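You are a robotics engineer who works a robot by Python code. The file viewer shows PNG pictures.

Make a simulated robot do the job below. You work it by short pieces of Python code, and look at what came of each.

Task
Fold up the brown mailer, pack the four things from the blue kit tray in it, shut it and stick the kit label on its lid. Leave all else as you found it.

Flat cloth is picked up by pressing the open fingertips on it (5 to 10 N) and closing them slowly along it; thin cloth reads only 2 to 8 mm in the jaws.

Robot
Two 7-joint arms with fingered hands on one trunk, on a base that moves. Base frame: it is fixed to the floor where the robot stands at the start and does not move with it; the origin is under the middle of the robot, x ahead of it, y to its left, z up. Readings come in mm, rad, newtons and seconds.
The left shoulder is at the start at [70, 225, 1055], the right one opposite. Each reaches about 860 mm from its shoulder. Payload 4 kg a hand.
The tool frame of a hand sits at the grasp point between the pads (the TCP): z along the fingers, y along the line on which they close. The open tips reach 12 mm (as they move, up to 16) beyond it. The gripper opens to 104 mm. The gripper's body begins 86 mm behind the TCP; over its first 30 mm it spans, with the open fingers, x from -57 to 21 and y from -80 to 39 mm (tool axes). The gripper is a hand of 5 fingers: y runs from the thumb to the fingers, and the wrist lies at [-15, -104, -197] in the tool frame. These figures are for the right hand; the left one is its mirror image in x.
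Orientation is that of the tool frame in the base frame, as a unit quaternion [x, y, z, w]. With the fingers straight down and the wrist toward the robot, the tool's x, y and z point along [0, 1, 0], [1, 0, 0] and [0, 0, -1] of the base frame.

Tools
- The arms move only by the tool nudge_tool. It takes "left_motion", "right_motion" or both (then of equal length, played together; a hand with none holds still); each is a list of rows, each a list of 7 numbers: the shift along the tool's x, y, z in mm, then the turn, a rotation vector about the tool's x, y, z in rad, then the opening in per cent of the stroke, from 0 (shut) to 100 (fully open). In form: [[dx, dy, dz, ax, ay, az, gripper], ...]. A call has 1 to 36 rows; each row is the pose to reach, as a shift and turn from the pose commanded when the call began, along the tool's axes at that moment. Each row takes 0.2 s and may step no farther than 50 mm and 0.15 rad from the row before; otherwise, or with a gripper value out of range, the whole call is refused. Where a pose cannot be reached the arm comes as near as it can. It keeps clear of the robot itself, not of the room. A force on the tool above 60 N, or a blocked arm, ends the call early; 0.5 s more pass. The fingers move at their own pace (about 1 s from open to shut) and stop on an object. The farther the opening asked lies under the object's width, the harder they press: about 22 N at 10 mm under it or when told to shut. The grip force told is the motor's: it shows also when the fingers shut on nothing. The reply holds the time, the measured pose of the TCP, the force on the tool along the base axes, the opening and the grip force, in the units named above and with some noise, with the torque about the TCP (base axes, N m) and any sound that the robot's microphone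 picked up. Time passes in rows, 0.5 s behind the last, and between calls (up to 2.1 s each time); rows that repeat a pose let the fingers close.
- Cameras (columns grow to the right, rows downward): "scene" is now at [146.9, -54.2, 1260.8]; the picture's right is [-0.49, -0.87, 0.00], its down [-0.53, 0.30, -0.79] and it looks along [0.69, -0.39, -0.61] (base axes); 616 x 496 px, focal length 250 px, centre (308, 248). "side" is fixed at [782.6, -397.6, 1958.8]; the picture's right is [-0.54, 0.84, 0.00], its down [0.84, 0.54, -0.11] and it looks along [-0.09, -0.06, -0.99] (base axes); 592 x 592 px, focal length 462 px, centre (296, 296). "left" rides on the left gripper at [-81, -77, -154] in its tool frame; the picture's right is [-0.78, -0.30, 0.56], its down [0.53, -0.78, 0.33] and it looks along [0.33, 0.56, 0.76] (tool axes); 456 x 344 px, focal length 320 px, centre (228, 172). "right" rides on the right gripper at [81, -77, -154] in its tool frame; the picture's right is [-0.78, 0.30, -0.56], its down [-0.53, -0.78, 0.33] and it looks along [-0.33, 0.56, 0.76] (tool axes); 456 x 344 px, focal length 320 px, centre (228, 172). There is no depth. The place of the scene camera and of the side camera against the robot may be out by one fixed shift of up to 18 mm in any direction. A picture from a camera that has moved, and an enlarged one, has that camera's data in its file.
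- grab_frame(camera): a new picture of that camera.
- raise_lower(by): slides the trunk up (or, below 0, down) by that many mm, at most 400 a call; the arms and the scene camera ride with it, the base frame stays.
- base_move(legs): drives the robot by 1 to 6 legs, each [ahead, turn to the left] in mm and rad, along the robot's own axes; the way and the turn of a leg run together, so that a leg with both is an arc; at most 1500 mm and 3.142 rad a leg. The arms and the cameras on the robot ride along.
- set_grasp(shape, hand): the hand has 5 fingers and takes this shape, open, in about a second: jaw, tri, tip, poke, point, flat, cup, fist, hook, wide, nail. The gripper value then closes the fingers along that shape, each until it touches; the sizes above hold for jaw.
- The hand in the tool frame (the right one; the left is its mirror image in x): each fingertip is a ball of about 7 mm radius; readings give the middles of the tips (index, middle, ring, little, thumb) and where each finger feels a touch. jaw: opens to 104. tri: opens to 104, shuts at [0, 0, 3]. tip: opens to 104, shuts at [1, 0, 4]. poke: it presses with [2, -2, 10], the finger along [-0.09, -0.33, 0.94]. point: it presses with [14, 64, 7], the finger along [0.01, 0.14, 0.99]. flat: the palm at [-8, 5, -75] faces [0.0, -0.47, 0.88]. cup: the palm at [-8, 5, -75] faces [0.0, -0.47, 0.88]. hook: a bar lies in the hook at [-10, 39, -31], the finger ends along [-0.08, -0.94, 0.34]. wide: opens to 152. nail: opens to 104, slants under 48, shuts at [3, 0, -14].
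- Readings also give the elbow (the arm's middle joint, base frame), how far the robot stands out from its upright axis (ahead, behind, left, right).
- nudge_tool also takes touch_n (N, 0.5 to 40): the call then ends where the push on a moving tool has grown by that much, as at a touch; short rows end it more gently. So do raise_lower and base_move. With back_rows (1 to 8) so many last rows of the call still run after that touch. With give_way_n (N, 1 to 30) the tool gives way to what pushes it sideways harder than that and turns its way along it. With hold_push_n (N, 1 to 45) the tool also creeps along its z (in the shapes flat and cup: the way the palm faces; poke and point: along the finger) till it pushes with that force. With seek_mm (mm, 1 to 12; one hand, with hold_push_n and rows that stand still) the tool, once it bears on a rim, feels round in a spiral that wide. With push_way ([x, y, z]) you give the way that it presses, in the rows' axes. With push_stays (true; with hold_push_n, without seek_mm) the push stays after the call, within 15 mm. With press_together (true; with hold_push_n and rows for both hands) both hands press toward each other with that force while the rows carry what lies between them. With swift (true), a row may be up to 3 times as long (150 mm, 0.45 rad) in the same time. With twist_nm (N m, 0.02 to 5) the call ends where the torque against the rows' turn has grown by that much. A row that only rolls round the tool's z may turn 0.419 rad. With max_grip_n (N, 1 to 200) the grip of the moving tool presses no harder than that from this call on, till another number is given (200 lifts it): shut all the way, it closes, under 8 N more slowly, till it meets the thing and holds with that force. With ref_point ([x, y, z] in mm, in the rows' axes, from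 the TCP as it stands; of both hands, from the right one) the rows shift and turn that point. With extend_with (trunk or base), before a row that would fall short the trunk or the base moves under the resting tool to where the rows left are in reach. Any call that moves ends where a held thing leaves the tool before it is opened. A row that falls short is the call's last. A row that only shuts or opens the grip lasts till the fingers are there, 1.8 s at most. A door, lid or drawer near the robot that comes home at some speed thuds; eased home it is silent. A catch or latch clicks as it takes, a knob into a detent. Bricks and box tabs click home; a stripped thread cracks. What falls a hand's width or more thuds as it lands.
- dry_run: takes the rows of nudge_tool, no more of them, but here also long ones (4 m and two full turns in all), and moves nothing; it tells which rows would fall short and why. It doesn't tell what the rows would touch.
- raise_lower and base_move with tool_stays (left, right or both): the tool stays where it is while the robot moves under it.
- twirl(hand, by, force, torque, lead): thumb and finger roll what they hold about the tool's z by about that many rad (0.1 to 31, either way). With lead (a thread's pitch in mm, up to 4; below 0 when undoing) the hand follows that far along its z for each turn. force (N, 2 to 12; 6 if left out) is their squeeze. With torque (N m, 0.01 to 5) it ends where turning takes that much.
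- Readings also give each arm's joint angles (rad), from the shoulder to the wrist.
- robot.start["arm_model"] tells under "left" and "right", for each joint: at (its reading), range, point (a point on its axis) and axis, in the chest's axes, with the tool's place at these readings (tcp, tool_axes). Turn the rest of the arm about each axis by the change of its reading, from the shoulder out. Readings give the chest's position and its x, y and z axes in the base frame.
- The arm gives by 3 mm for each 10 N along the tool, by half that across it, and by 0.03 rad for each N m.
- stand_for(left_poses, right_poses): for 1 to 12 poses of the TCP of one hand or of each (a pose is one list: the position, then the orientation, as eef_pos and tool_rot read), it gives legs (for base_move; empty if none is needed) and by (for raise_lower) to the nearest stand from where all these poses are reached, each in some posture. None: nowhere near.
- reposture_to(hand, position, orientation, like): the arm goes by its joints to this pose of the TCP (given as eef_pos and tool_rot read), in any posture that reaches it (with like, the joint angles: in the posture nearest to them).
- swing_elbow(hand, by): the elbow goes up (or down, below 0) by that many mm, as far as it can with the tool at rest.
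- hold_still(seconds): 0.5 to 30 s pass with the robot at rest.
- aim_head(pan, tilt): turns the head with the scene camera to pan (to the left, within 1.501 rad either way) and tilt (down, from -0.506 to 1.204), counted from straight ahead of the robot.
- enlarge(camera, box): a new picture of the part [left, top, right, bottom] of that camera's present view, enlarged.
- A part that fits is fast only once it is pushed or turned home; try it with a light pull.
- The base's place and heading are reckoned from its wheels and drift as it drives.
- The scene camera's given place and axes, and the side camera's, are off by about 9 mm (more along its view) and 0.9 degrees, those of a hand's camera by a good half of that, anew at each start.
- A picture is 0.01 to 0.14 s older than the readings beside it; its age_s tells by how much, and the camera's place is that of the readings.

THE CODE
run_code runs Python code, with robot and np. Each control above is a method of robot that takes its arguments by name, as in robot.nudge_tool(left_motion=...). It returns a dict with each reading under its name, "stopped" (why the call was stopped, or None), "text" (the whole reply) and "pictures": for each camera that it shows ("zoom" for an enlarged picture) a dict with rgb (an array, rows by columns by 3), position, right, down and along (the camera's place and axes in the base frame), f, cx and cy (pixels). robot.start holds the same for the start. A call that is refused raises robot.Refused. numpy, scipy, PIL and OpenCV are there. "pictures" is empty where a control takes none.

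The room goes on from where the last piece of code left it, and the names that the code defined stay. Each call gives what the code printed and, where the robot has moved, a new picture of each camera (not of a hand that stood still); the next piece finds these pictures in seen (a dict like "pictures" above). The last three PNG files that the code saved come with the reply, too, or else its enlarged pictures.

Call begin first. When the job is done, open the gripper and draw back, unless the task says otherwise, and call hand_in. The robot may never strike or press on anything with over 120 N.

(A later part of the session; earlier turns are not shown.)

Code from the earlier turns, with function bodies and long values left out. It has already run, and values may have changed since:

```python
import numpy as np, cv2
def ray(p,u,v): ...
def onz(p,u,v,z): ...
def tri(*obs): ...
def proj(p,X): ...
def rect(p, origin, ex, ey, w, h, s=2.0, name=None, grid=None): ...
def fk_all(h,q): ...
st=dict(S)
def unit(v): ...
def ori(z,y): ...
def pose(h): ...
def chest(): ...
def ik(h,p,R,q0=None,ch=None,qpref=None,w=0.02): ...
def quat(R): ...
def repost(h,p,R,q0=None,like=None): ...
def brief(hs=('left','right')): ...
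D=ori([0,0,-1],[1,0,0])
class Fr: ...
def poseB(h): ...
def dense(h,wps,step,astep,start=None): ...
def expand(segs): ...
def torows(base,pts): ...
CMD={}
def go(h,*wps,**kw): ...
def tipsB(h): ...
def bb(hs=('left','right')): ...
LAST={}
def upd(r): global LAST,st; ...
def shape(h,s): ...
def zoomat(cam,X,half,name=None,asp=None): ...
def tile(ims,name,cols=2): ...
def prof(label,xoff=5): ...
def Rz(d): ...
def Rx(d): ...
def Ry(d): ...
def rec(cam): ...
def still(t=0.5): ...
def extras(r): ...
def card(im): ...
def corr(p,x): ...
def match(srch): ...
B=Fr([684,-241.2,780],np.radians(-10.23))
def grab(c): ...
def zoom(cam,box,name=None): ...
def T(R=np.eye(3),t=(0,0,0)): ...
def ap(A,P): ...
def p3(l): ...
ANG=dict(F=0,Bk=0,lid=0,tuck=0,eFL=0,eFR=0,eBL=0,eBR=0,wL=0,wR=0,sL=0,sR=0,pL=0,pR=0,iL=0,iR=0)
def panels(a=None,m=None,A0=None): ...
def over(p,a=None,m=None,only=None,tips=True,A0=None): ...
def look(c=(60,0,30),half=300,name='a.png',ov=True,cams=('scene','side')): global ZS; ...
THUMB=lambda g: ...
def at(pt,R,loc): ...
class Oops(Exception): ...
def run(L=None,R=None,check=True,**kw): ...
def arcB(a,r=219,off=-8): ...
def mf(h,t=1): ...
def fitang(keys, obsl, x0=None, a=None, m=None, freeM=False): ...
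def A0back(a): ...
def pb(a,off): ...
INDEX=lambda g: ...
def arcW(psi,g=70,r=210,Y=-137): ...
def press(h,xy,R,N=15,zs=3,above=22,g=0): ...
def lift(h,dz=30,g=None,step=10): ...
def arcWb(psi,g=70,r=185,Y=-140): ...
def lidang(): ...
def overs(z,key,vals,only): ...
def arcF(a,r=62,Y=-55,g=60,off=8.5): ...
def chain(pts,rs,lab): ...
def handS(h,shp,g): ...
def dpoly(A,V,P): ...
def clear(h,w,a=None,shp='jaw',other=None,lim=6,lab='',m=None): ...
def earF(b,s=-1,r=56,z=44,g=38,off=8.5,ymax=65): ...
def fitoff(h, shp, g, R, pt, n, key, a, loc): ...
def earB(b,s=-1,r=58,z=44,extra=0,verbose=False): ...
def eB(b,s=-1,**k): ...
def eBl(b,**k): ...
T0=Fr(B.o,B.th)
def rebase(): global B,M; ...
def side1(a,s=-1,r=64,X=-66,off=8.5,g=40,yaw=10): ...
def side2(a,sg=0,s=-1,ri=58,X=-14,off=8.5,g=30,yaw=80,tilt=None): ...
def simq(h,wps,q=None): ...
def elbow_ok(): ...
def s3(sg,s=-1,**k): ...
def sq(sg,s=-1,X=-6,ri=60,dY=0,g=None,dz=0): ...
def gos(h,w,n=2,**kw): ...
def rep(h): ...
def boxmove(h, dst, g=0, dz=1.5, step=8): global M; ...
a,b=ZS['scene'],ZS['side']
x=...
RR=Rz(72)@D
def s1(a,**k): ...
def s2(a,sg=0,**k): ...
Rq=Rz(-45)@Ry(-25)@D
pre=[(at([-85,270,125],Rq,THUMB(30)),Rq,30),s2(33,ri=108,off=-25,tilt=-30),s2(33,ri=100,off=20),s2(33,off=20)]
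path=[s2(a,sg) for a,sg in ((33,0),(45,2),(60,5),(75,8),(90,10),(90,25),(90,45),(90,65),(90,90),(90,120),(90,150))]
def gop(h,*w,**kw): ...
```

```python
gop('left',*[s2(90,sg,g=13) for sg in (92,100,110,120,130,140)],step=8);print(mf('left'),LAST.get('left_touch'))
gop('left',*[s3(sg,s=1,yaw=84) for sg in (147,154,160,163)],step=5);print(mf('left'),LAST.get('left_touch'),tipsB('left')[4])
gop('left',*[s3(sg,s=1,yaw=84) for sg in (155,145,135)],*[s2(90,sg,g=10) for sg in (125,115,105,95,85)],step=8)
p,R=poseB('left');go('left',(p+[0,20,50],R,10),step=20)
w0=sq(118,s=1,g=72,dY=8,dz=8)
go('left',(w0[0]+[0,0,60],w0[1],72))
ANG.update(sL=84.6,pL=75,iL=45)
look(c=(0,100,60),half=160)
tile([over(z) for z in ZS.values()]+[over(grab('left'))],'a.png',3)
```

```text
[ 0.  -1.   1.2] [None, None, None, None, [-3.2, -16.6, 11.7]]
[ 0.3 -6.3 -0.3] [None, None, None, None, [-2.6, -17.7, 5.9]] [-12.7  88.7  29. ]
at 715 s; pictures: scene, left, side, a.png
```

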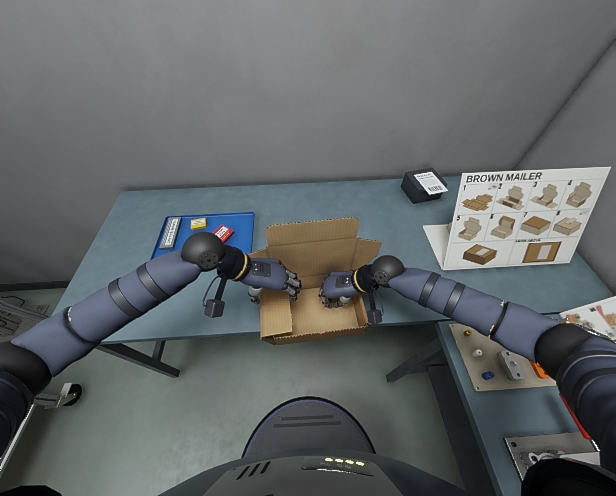

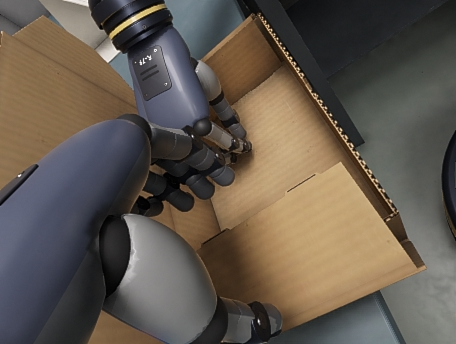

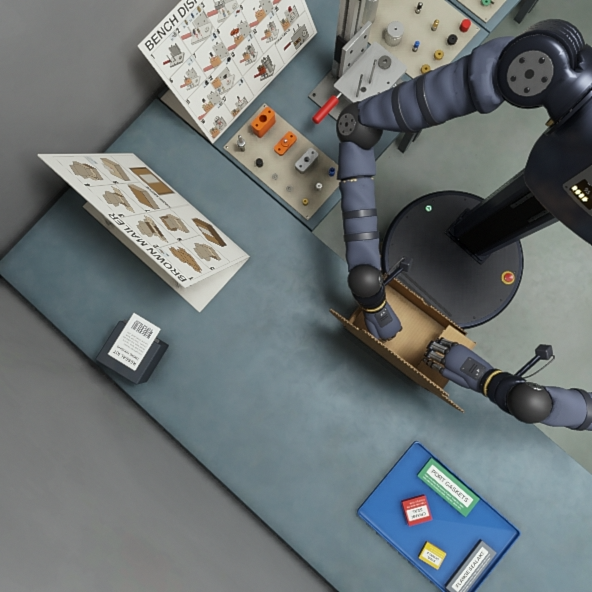

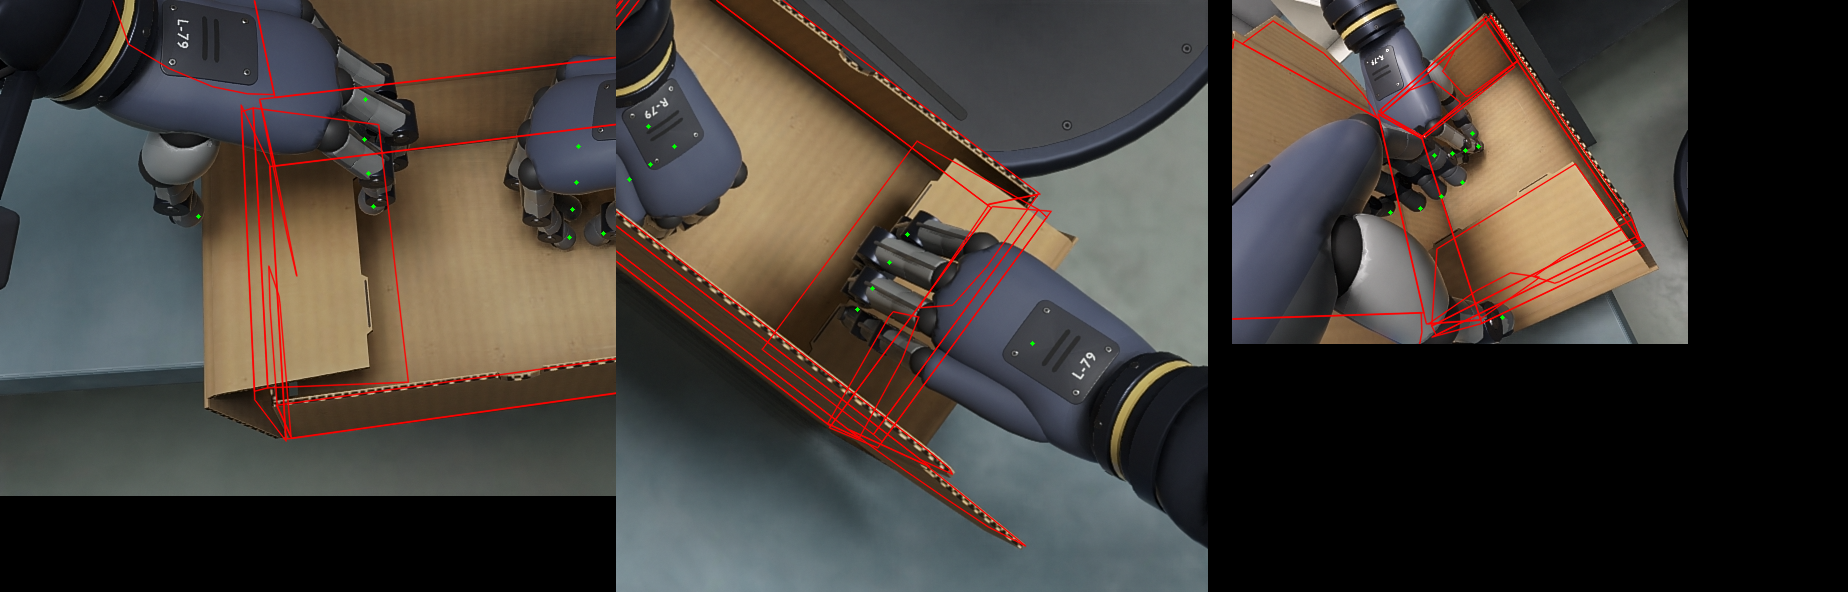

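```python
a,b=ZS['scene'],ZS['side'];c_=grab('left')
x=fitang(['sL','iL'],[(a,'sL',1,205,407),(a,'iL',1,369,367),(b,'sL',1,461,238),(b,'iL',1,339,159),(c_,'sL',1,426,267),(c_,'iL',1,341,163)])
ANG.update(sL=x[0],iL=x[1])
def sqw(a,sg,s=1,X=-6,ri=58,extra=0):
    n='R' if s<0 else 'L';p_=min(sg*.6,90)
    P=panels({'s'+n:a,'p'+n:p_,'i'+n:sg-p_})
    f=ap(P['i'+n][0],[X,s*ri,-8.5]);z=min(f[2],62)
    r=(z-1.5+8.5*np.cos(np.radians(a)))/np.sin(np.radians(a));t=ap(P['s'+n][0],[X,s*r,-8.5-extra])
    d=f-t;gap=np.linalg.norm(d);tilt=-np.degrees(np.arctan2(d[2],abs(d[1])))
    R=Rz(-s*90)@Ry(tilt)@D
    return ((f+t)/2-R[:,2]*4,R,float((gap-14)/1.05))
sg0=75+x[1]
for a_,sg in ((x[0],sg0),(75,sg0),(83,sg0),(90,sg0),(90,125),(90,135)):
    w=sqw(a_,sg);print(w[0],round(w[2]),w[1][:,2]);clear('left',w,dict(sL=a_,pL=min(sg*.6,90),iL=sg-min(sg*.6,90)),lim=4,lab=(a_,sg),other=('jaw',2))
```

```text
{'sL': 67.9, 'iL': 34.1} [] res [ 5.8  2.3  4.8 -0.2  3.  -2.1  3.5 -3.   2.2  6.1  0.9  2.9]
[ -6.  122.7  78.8] 56 [ 0.  -0.4 -0.9]
(np.float64(67.85166266910123), np.float64(109.1490214493517)) thumb-sL 0; thumb-pL 3; index-iL 0; middle-iL 0; ring-iL 4
[ -6.  112.8  76.4] 56 [ 0.  -0.3 -1. ]
(75, np.float64(109.1490214493517)) thumb-sL 0; index-iL 0; middle-iL 0; ring-iL 4
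[ -6.  102.4  73. ] 56 [ 0.  -0.2 -1. ]
(83, np.float64(109.1490214493517)) thumb-sL 0; index-iL 0; middle-iL 0; ring-iL 4
[-6.  94.  69.4] 56 [ 0.  -0.1 -1. ]
(90, np.float64(109.1490214493517)) thumb-eFL 2; thumb-sL 0; index-iL 0; middle-iL 0; ring-iL 4
[-6.  96.  56.5] 51 [ 0.  0. -1.]
(90, 125) thumb-eFL 2; thumb-sL 0; index-iL 0; middle-iL 0; ring-iL 3
[-6.  98.6 47.1] 46 [ 0.  0. -1.]
(90, 135) thumb-eFL 2; thumb-sL 0; index-iL 0; middle-iL 0; ring-iL 3
at 715 s; pictures: none, as the robot has not moved
```

```python
w=sqw(68,110,extra=12);wa=(w[0]-w[1][:,2]*8,w[1],w[2])
clear('left',wa,lim=6);clear('left',(wa[0]+[0,10,40],wa[1],wa[2]),lim=6)
go('left',(wa[0]+[0,10,40],wa[1],wa[2]),wa,step=12)
for a_,sg in ((68,110),(75,110),(83,112),(90,116),(90,125)):
    gos('left',sqw(a_,sg),step=6,astep=0.06);rep('left')
for sg in (136,144,152,158,164):
    gos('left',sq(sg,s=1,ri=61),step=6);rep('left')
ANG.update(sL=90,pL=90,iL=74)
tile([over(grab('right')),over(grab('left')),over(zoomat('scene',(0,90,50),110))],'a.png',3)
```

```text
[ -6.4 122.9  79.5] F [ 0.6 -0.7 -0.7] T [0.02, 0.01, 0.0] 57.4 0.0 None
[ -5.2 113.   76.9] F [0.1 0.4 0.9] T [0.0, -0.01, -0.02] 58.6 0.0 [None, [7.9, 36.3, 12.3], None, None, [0.8, -30.7, 3.4]]
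[ -6.7 100.1  70.6] F [1.3 0.  2.7] T [-0.1, -0.06, 0.04] 56.6 0.0 [None, [10.7, 35.9, 12.4], None, None, None]
[-6.3 97.3 64. ] F [0.  1.1 0.6] T [0.01, -0.01, 0.0] 58.6 0.9 [None, None, None, None, [0.3, -30.3, 3.0]]
[-5.5 94.8 57.7] F [-0.3  1.6  1.9] T [0.0, -0.01, 0.02] 44.9 0.8 [None, None, None, None, [0.1, -25.3, 2.7]]
[-5.2 97.6 43. ] F [-0.3 -0.6  0.1] T [-0.04, 0.02, -0.03] 50.1 0.1 [[-6.3, 28.3, 8.3], None, None, None, None]
[ -6.  101.5  37.8] F [0.1 2.  1.9] T [0.04, 0.0, 0.0] 40.3 2.4 [[-5.8, 21.1, 7.3], None, None, None, [-0.7, -18.7, 2.0]]
[ -6.1 103.3  31.1] F [1.  0.7 0.8] T [0.01, -0.03, -0.02] 33.4 0.4 [None, None, [26.8, 15.7, 3.4], None, [-0.1, -17.4, 2.6]]
[ -6.5 106.1  28.9] F [-0.   0.2  0.9] T [-0.03, -0.02, -0.04] 30.6 2.6 [[-5.9, 17.1, 6.3], None, [26.7, 15.4, 3.2], None, [-0.4, -14.3, 3.1]]
[ -7.3 108.7  26.2] F [ 0.9 -2.1  3.8] T [-0.05, -0.0, -0.02] 27.8 4.6 [[-6.1, 16.3, 5.3], [11.2, 15.0, 4.4], [27.4, 14.8, 2.4], None, [-0.1, -11.9, 1.9]]
at 727 s; pictures: scene, left, side, a.png
```

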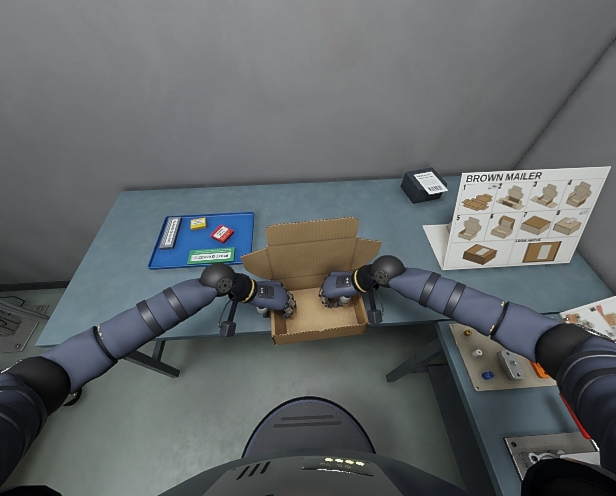

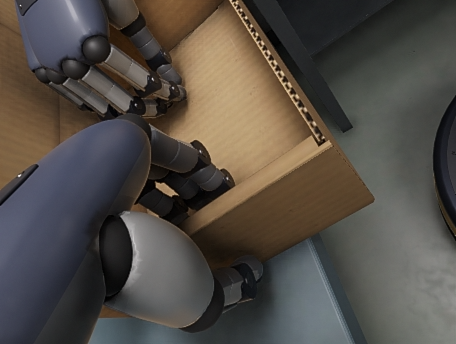

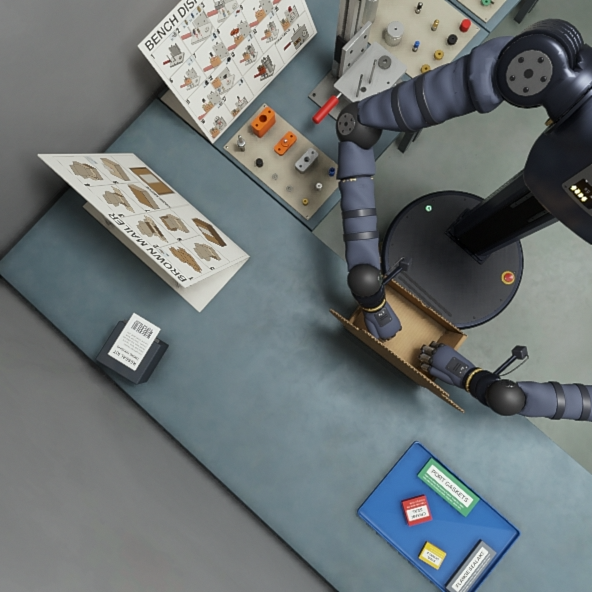

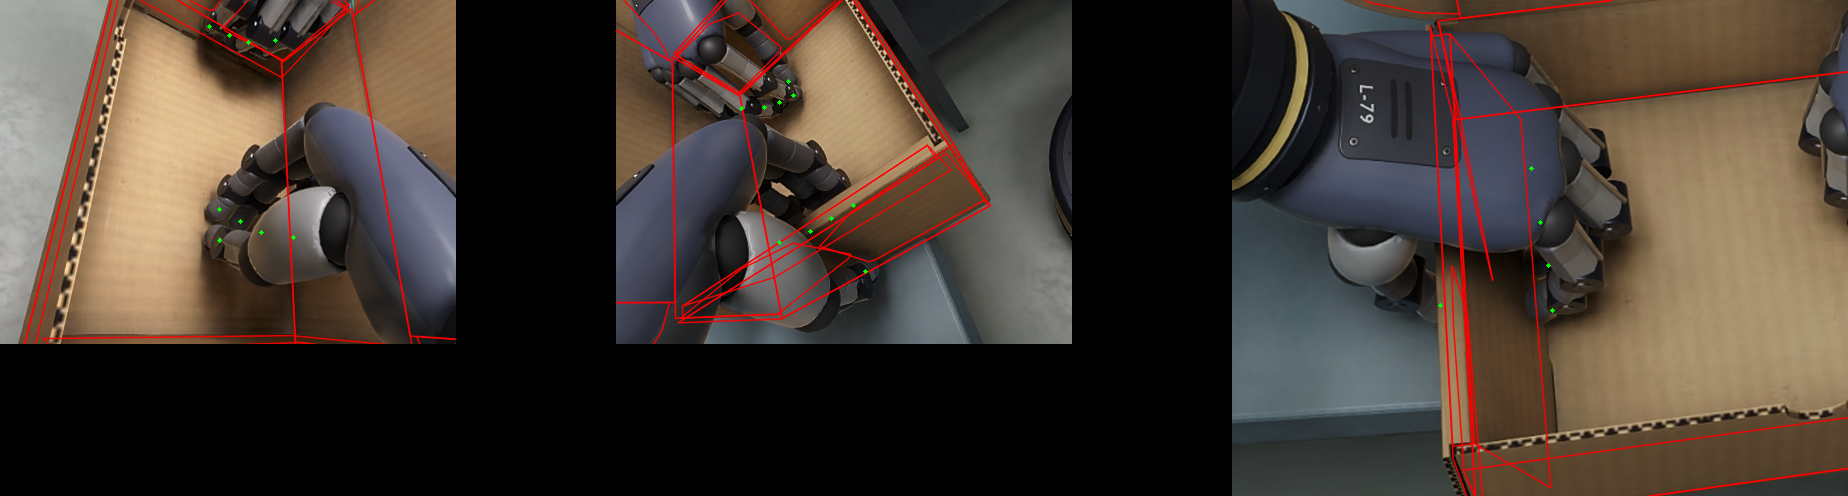

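```python
ANG['F']=90
p,R=CMD['left'] if 'left' in CMD else poseB('left')
gos('left',(p+[0,3,-1],R,0),n=7,step=6,cmd=True);rep('left')
p,R=CMD['left']
for t,dy in ((-3,1.5),(-6,2.5),(-9,3.5),(-9,5),(-9,6),(-11,6)):
    gos('left',(p+[0,dy,0],Rz(-90)@Ry(t)@D,0),n=4,cmd=True,astep=0.03);rep('left')
    if st['left_opening']<12 or (B.R.T@st['left_contact_force'])[1]<-9:break
tile([grab('left'),zoom('right',[140,0,320,136]),zoomat('scene',(0,90,50),110)],'a.png',3)
```

```text
[ -6.6 111.5  24.7] F [-0.7 -1.8  5.7] T [-0.11, 0.0, -0.09] 23.7 22.3 [[-5.1, 14.2, 3.7], [10.6, 13.7, 3.4], [27.2, 13.9, 1.1], None, [0.6, -9.9, 1.2]]
[ -5.9 113.4  24.4] F [-2.1 -1.4  5.2] T [-0.03, -0.0, -0.04] 21.1 22.0 [[-7.0, 12.0, 3.7], [10.9, 12.5, 3.2], [26.8, 10.9, 0.1], None, [-0.7, -8.4, 1.6]]
[ -6.1 116.2  25. ] F [-1.  -0.5  6. ] T [0.1, 0.06, -0.09] 18.4 22.6 [[-5.9, 10.4, 3.3], [10.2, 9.7, 2.8], [26.3, 9.5, -1.5], [42.9, 8.7, -12.5], [0.3, -6.0, 2.7]]
[ -6.  119.2  23.1] F [-1.8  3.6  4.4] T [0.02, 0.01, -0.09] 13.6 22.1 [[-6.3, 6.4, 2.0], [11.1, 7.3, 0.8], [27.3, 7.5, -2.1], [42.0, 9.0, -12.9], [0.2, -3.3, 0.6]]
[ -6.1 119.5  23.1] F [-1.1  2.2  3.2] T [0.08, 0.02, -0.11] 13.0 21.8 [[-6.6, 6.3, 2.3], [10.8, 7.1, 1.4], [27.0, 7.7, -2.0], [42.7, 8.6, -12.5], [-0.8, -2.3, 2.2]]
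[ -6.3 119.4  23.4] F [ 0.3 -1.7  2.5] T [0.08, 0.06, -0.13] 11.7 21.6 [[-5.0, 6.7, 1.0], [10.8, 7.9, 1.8], [27.1, 7.3, -2.1], [42.1, 8.8, -12.5], [-0.5, -3.1, 1.8]]
at 735 s; pictures: scene, left, side, a.png
```

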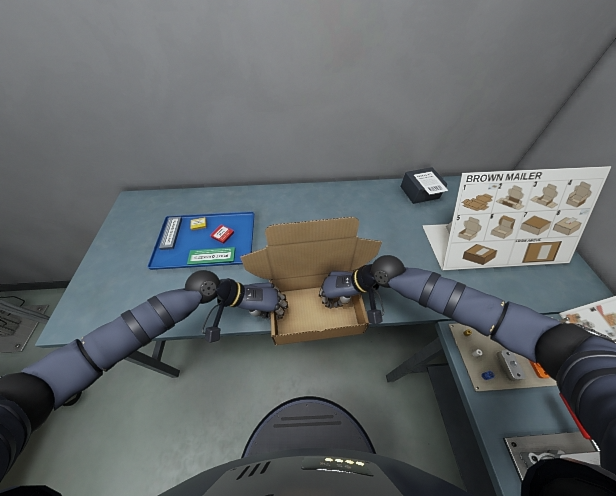

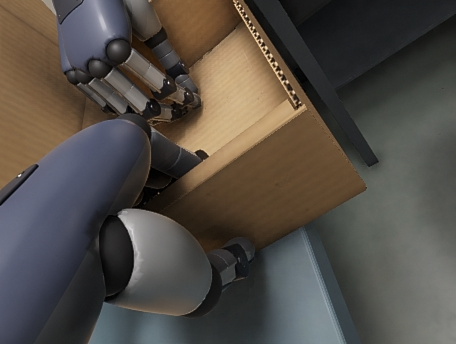

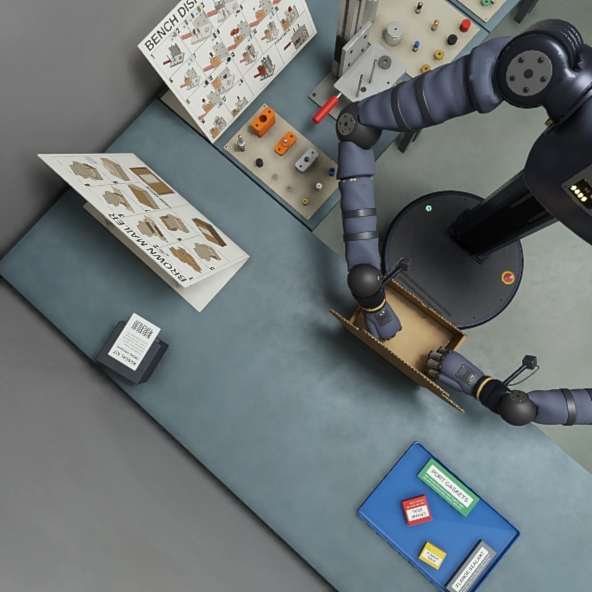

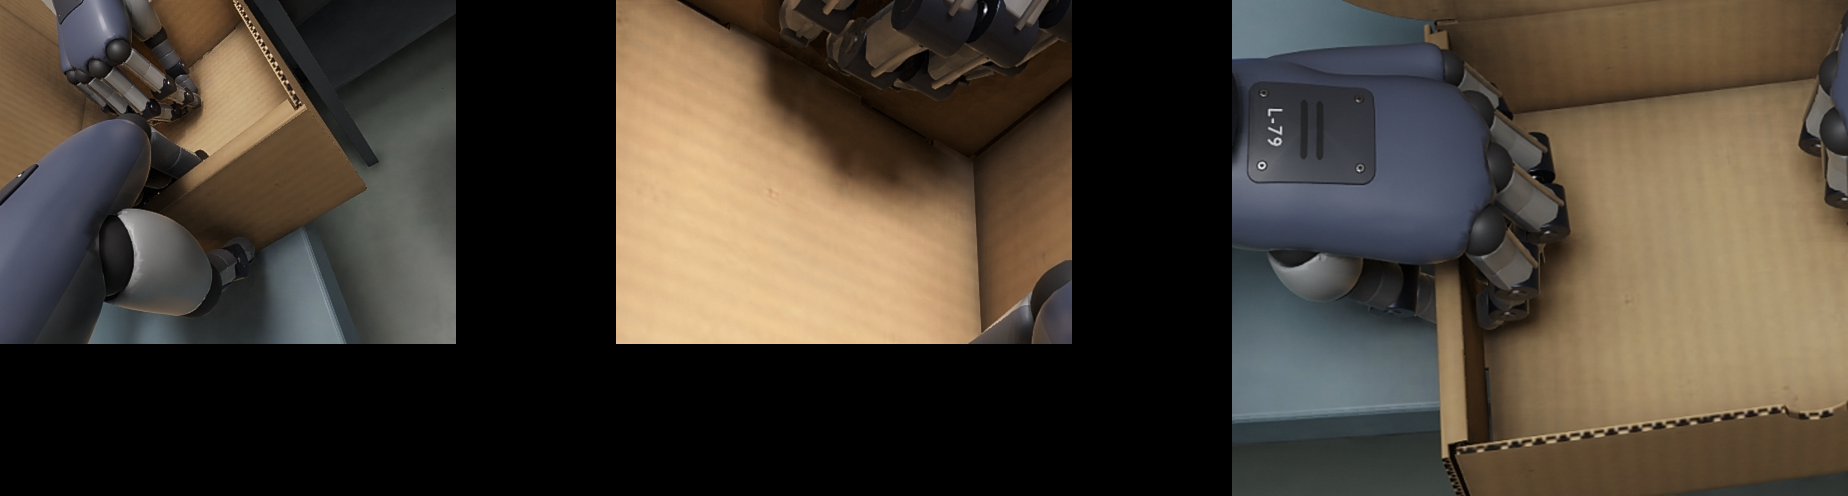

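```python
p,R=poseB('left');Rq=Rz(-90)@Ry(-3)@D
go('left',(p+[0,-1,0],Rq,35),(p+[0,-1,0],Rq,35),(p+[0,-1,0],Rq,35))
go('left',(p+[0,0,85],Rq,35),step=15)
go('left',([-30,215,150],Rz(-55)@Ry(-10)@D,35))
ANG.update(iL=90,eFL=90,eBL=90)
tile([zoom('right',[140,0,320,136]),zoomat('scene',(0,100,40),110),zoomat('side',(0,100,50),110)],'a.png',3)
```

```text
>> heard: click, click
at 740 s; pictures: scene, left, side, a.png
```

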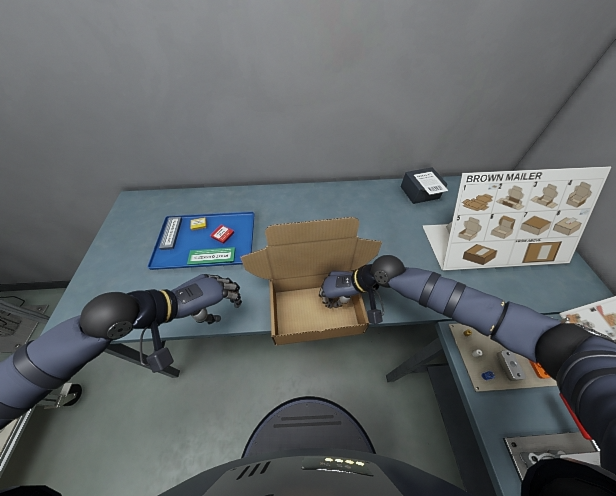

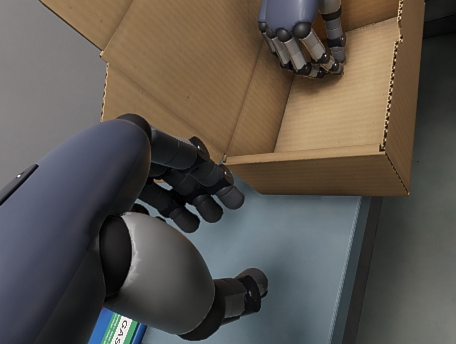

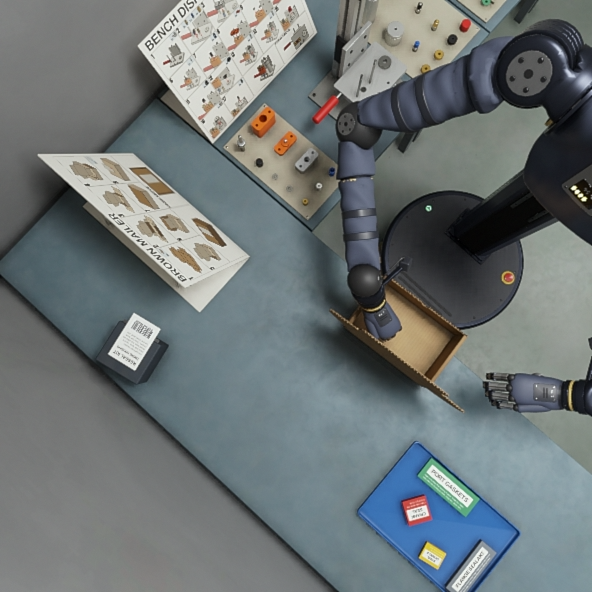

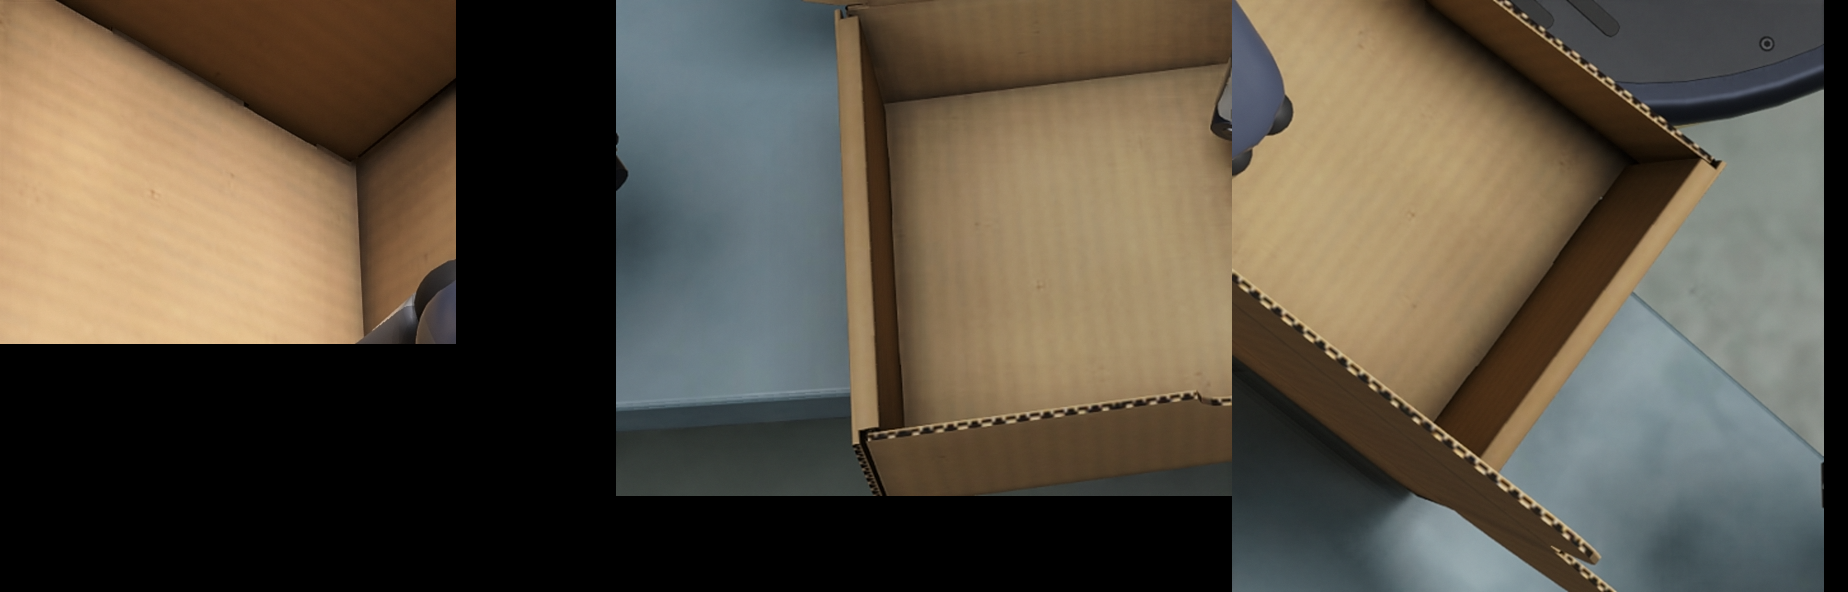

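```python
lift('right',110,g=10,step=20);go('right',([-60,-130,150],Rz(20)@D,100),([-60,-130,150],Rz(20)@D,100),([-60,-130,150],Rz(20)@D,100))
shape('left','tip');shape('right','tip')
def toB(p,R): return B.l(T0.w(p)),B.R.T@T0.R@R
def pushpose(s,F2,gap=0,z=22):
    R=Rz(-s*15)@Ry(-38)@D;p=at([-79.5-8.5-gap,s*95,z],R,[-2*s,6,4])
    return (B.l(F2.w(p)),B.R.T@F2.R@R,3)
for s,h in((1,'left'),(-1,'right')): clear(h,pushpose(s,B),shp='tip',lim=5)
up=lambda w,dz:(w[0]+[0,0,dz],w[1],w[2])
F2=Fr(T0.w([-18,18,0]),T0.th)
run(L=[up(pushpose(1,B,25),100)],R=[up(pushpose(-1,B,25),100)])
run(L=[pushpose(1,B,25),pushpose(1,B,2)],R=[pushpose(-1,B,25),pushpose(-1,B,2)],step=20)
run(L=[pushpose(1,F2)],R=[pushpose(-1,F2)],step=5);bb()
run(L=[pushpose(1,F2,20),up(pushpose(1,F2,20),110)],R=[pushpose(-1,F2,20),up(pushpose(-1,F2,20),110)],step=20)
M=[*B.l(F2.o)[:2],np.degrees(F2.th-B.th)];rebase()
run(L=[([-40,230,170],Rz(-10)@D,60)],R=[([-60,-220,170],Rz(20)@D,60)])
look(c=(20,0,60),half=240)
```

```text
index-F 0; middle-F -4; ring-F -1; middle-eFL 3; ring-eFL -2; ring-sL -4; ring-pL 5; middle-iL 3; ring-iL 4
 index-F 0; middle-F -4; ring-F -1; middle-eFR 3; ring-eFR -2; ring-sR -4; ring-pR 5; middle-iR 3; ring-iR 4
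left pB [-37.2 103.5  21.9] FB [-0.1 -0.  -0.1] open 0.5 g 0.0 q [-0.54, 0.04, -0.34, 1.78, -2.17, -0.1, 2.06] elb [171.4, 144.5, 1003.2]
right pB [-55.2 -93.3  20. ] FB [-0.4 -0.1  0.4] open 3.2 g 0.0 q [-0.55, 0.23, -0.28, 1.82, -2.32, -0.12, 2.4] elb [75.7, -381.4, 1016.0]
box in table frame [-18.  18.   0.] -0.0
at 760 s; pictures: scene, right, left, side, a.png
```

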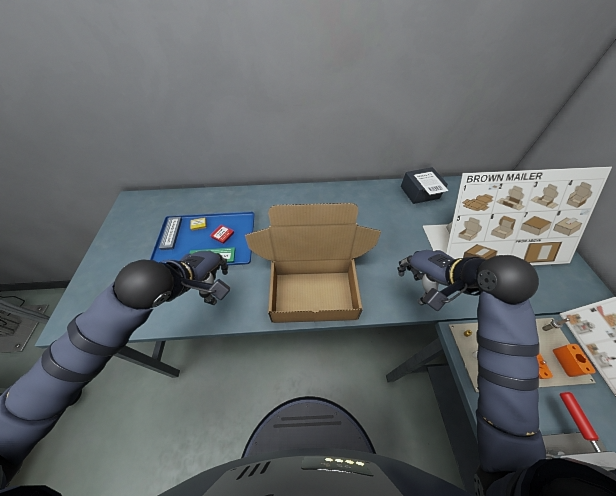

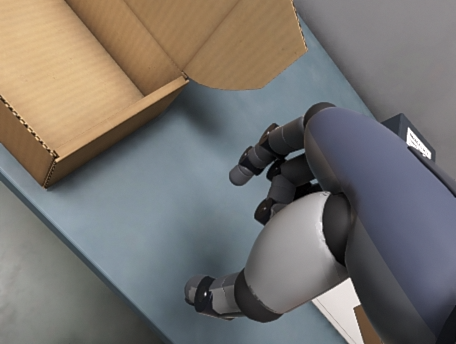

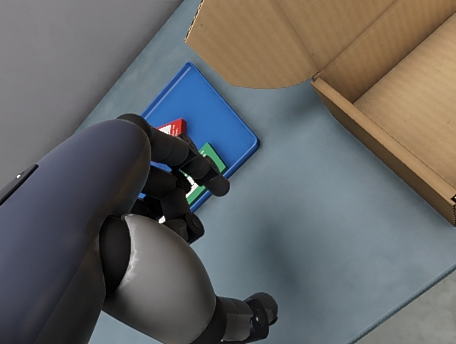

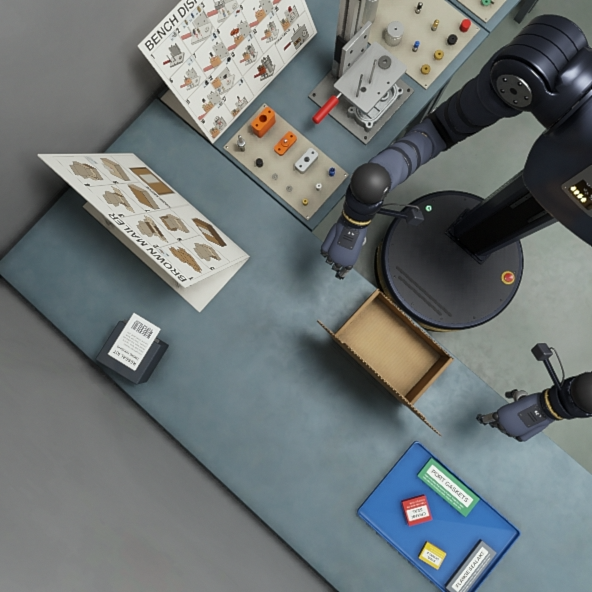

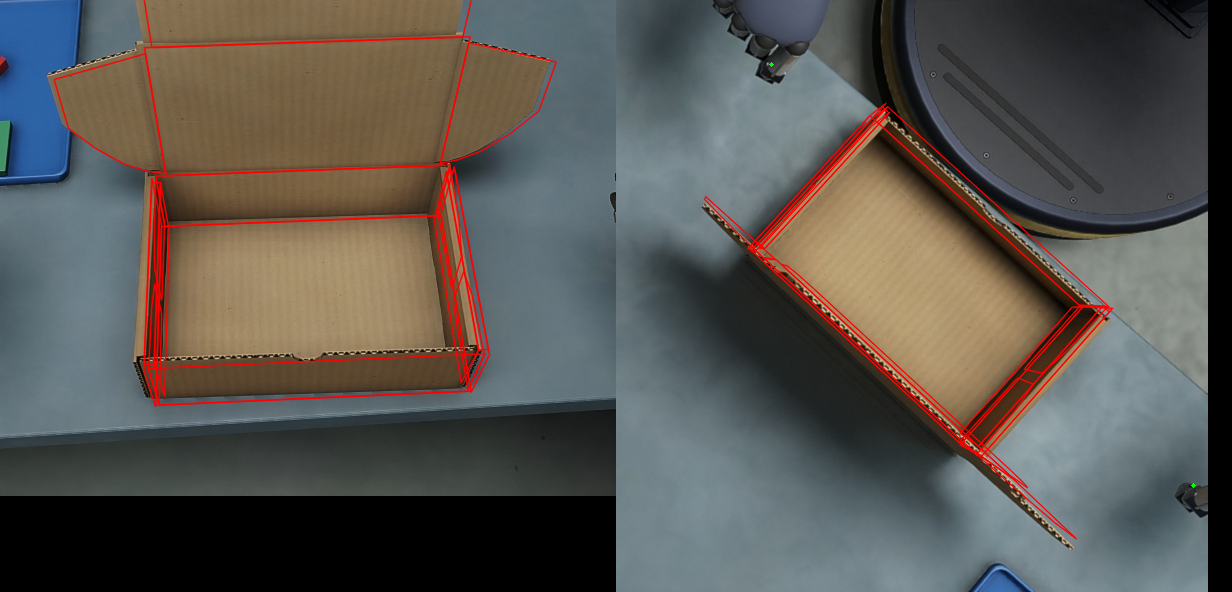

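```python
a,b=ZS['scene'],ZS['side']
x=fitang(['F','Bk'],[(a,'sL',1,136,362),(a,'sR',1,480,349),(a,'F',1,141,359),(a,'F',2,475,347),(a,'Bk',2,150,173),(a,'wL',5,48,74),(a,'wR',5,549,58),(a,'F',0,151,397),(b,'sL',1,491,320),(b,'sR',1,266,111),(b,'wL',5,457,548),(b,'wR',5,87,206)],freeM=True)
M=list(x[2:]);ANG.update(F=x[0],Bk=x[1]);rebase()
shape('left','jaw');shape('right','jaw')
QN=np.array([0.6,0.6,-1.0,1.75,0.2,-1.2,1.1])
def repB(h,p,R,q0=QN):
    r=repost(h,B.w(p),B.R@R,q0=q0);extras(r);CMD.pop(h,None);bb(h)
repB('left',[-20,300,220],D);repB('right',[-40,-200,210],Rz(20)@D)
zs=zoomat('scene',B.l(T0.w([220,390,0])),190);zd=zoomat('side',B.l(T0.w([220,390,0])),190)
tile([zs,zd],'a.png')
```

```text
{'F': 90.0, 'Bk': 88.1} [ 6.3  4.5 -0.2] res [ 1.4 -1.   1.2 -1.7  0.8  0.5  1.7 -0.8  0.8 -3.4  1.1 -1.2 -0.  -0.8  2.5 -0.4  4.6 -1.3  3.5  1.6  1.9  1.3  2.7 -0.6]
box in table frame [-11.7  22.5   0. ] -0.2
left pB [-18.7 300.2 219.7] FB [0.8 0.  0.2] open 98.9 g 0.1 q [0.78, 1.22, -1.06, 2.26, 0.66, -1.19, 1.08] elb [468.1, 389.7, 1215.2]
right pB [ -39.8 -198.7  208.4] FB [ 0.8  0.8 -1. ] open 97.8 g 0.0 q [0.68, 1.22, -1.02, 2.28, 0.73, -1.03, 0.78] elb [276.2, -650.2, 1209.1]
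at 771 s; pictures: scene, right, left, side, a.png
```

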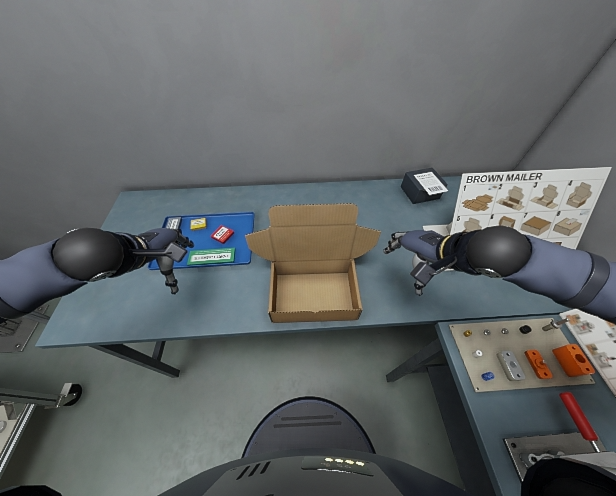

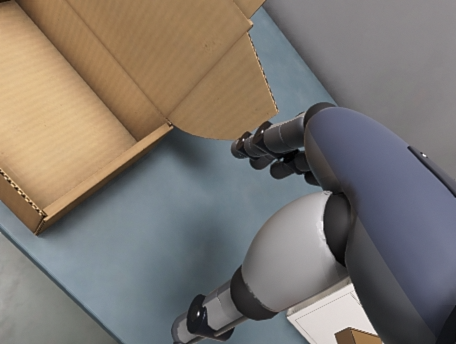

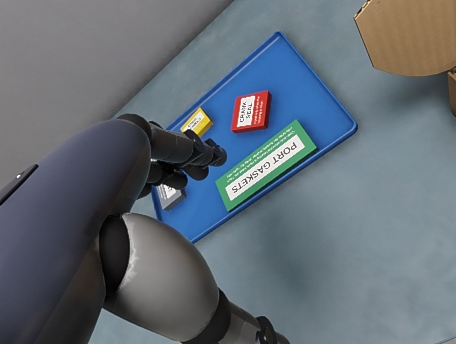

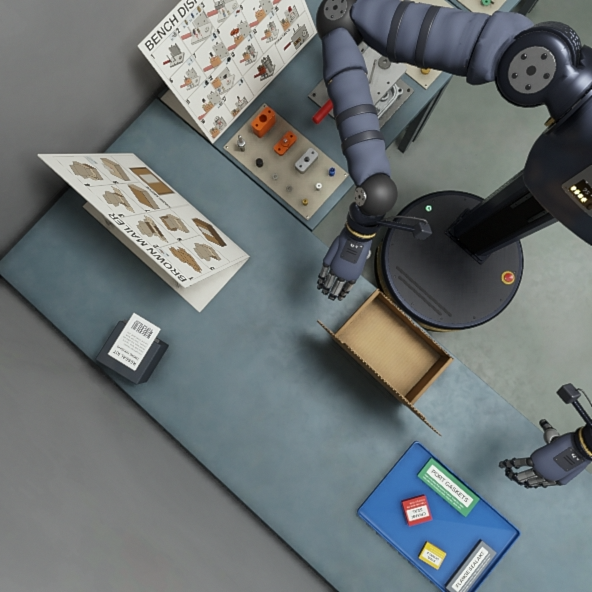

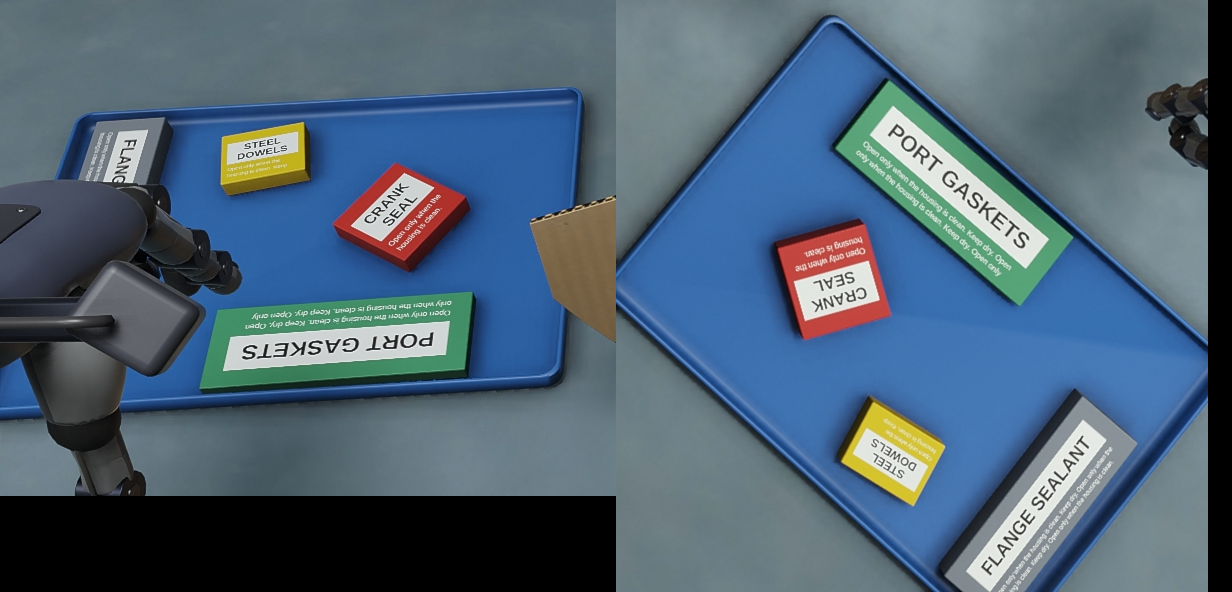

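```python
go('left',toB([130,590,150],D)+(100,));still()
l1=grab('left');l1z=zoomat('left',B.l(T0.w([240,450,10])),110)
go('left',toB([40,440,110],D)+(100,));still()
l2=grab('left');l2z=zoomat('left',B.l(T0.w([140,340,10])),110)
go('left',toB([-30,520,200],D)+(100,));still()
zs=zoomat('scene',B.l(T0.w([220,390,0])),190)
big=lambda p:cv2.resize(p['rgb'],None,fx=2,fy=2,interpolation=cv2.INTER_CUBIC)
tile([big(l1z),big(l2z)],'a.png');tile([big(zs)],'b.png',1)
```

```text
at 782 s; pictures: scene, left, side, a.png, b.png
```

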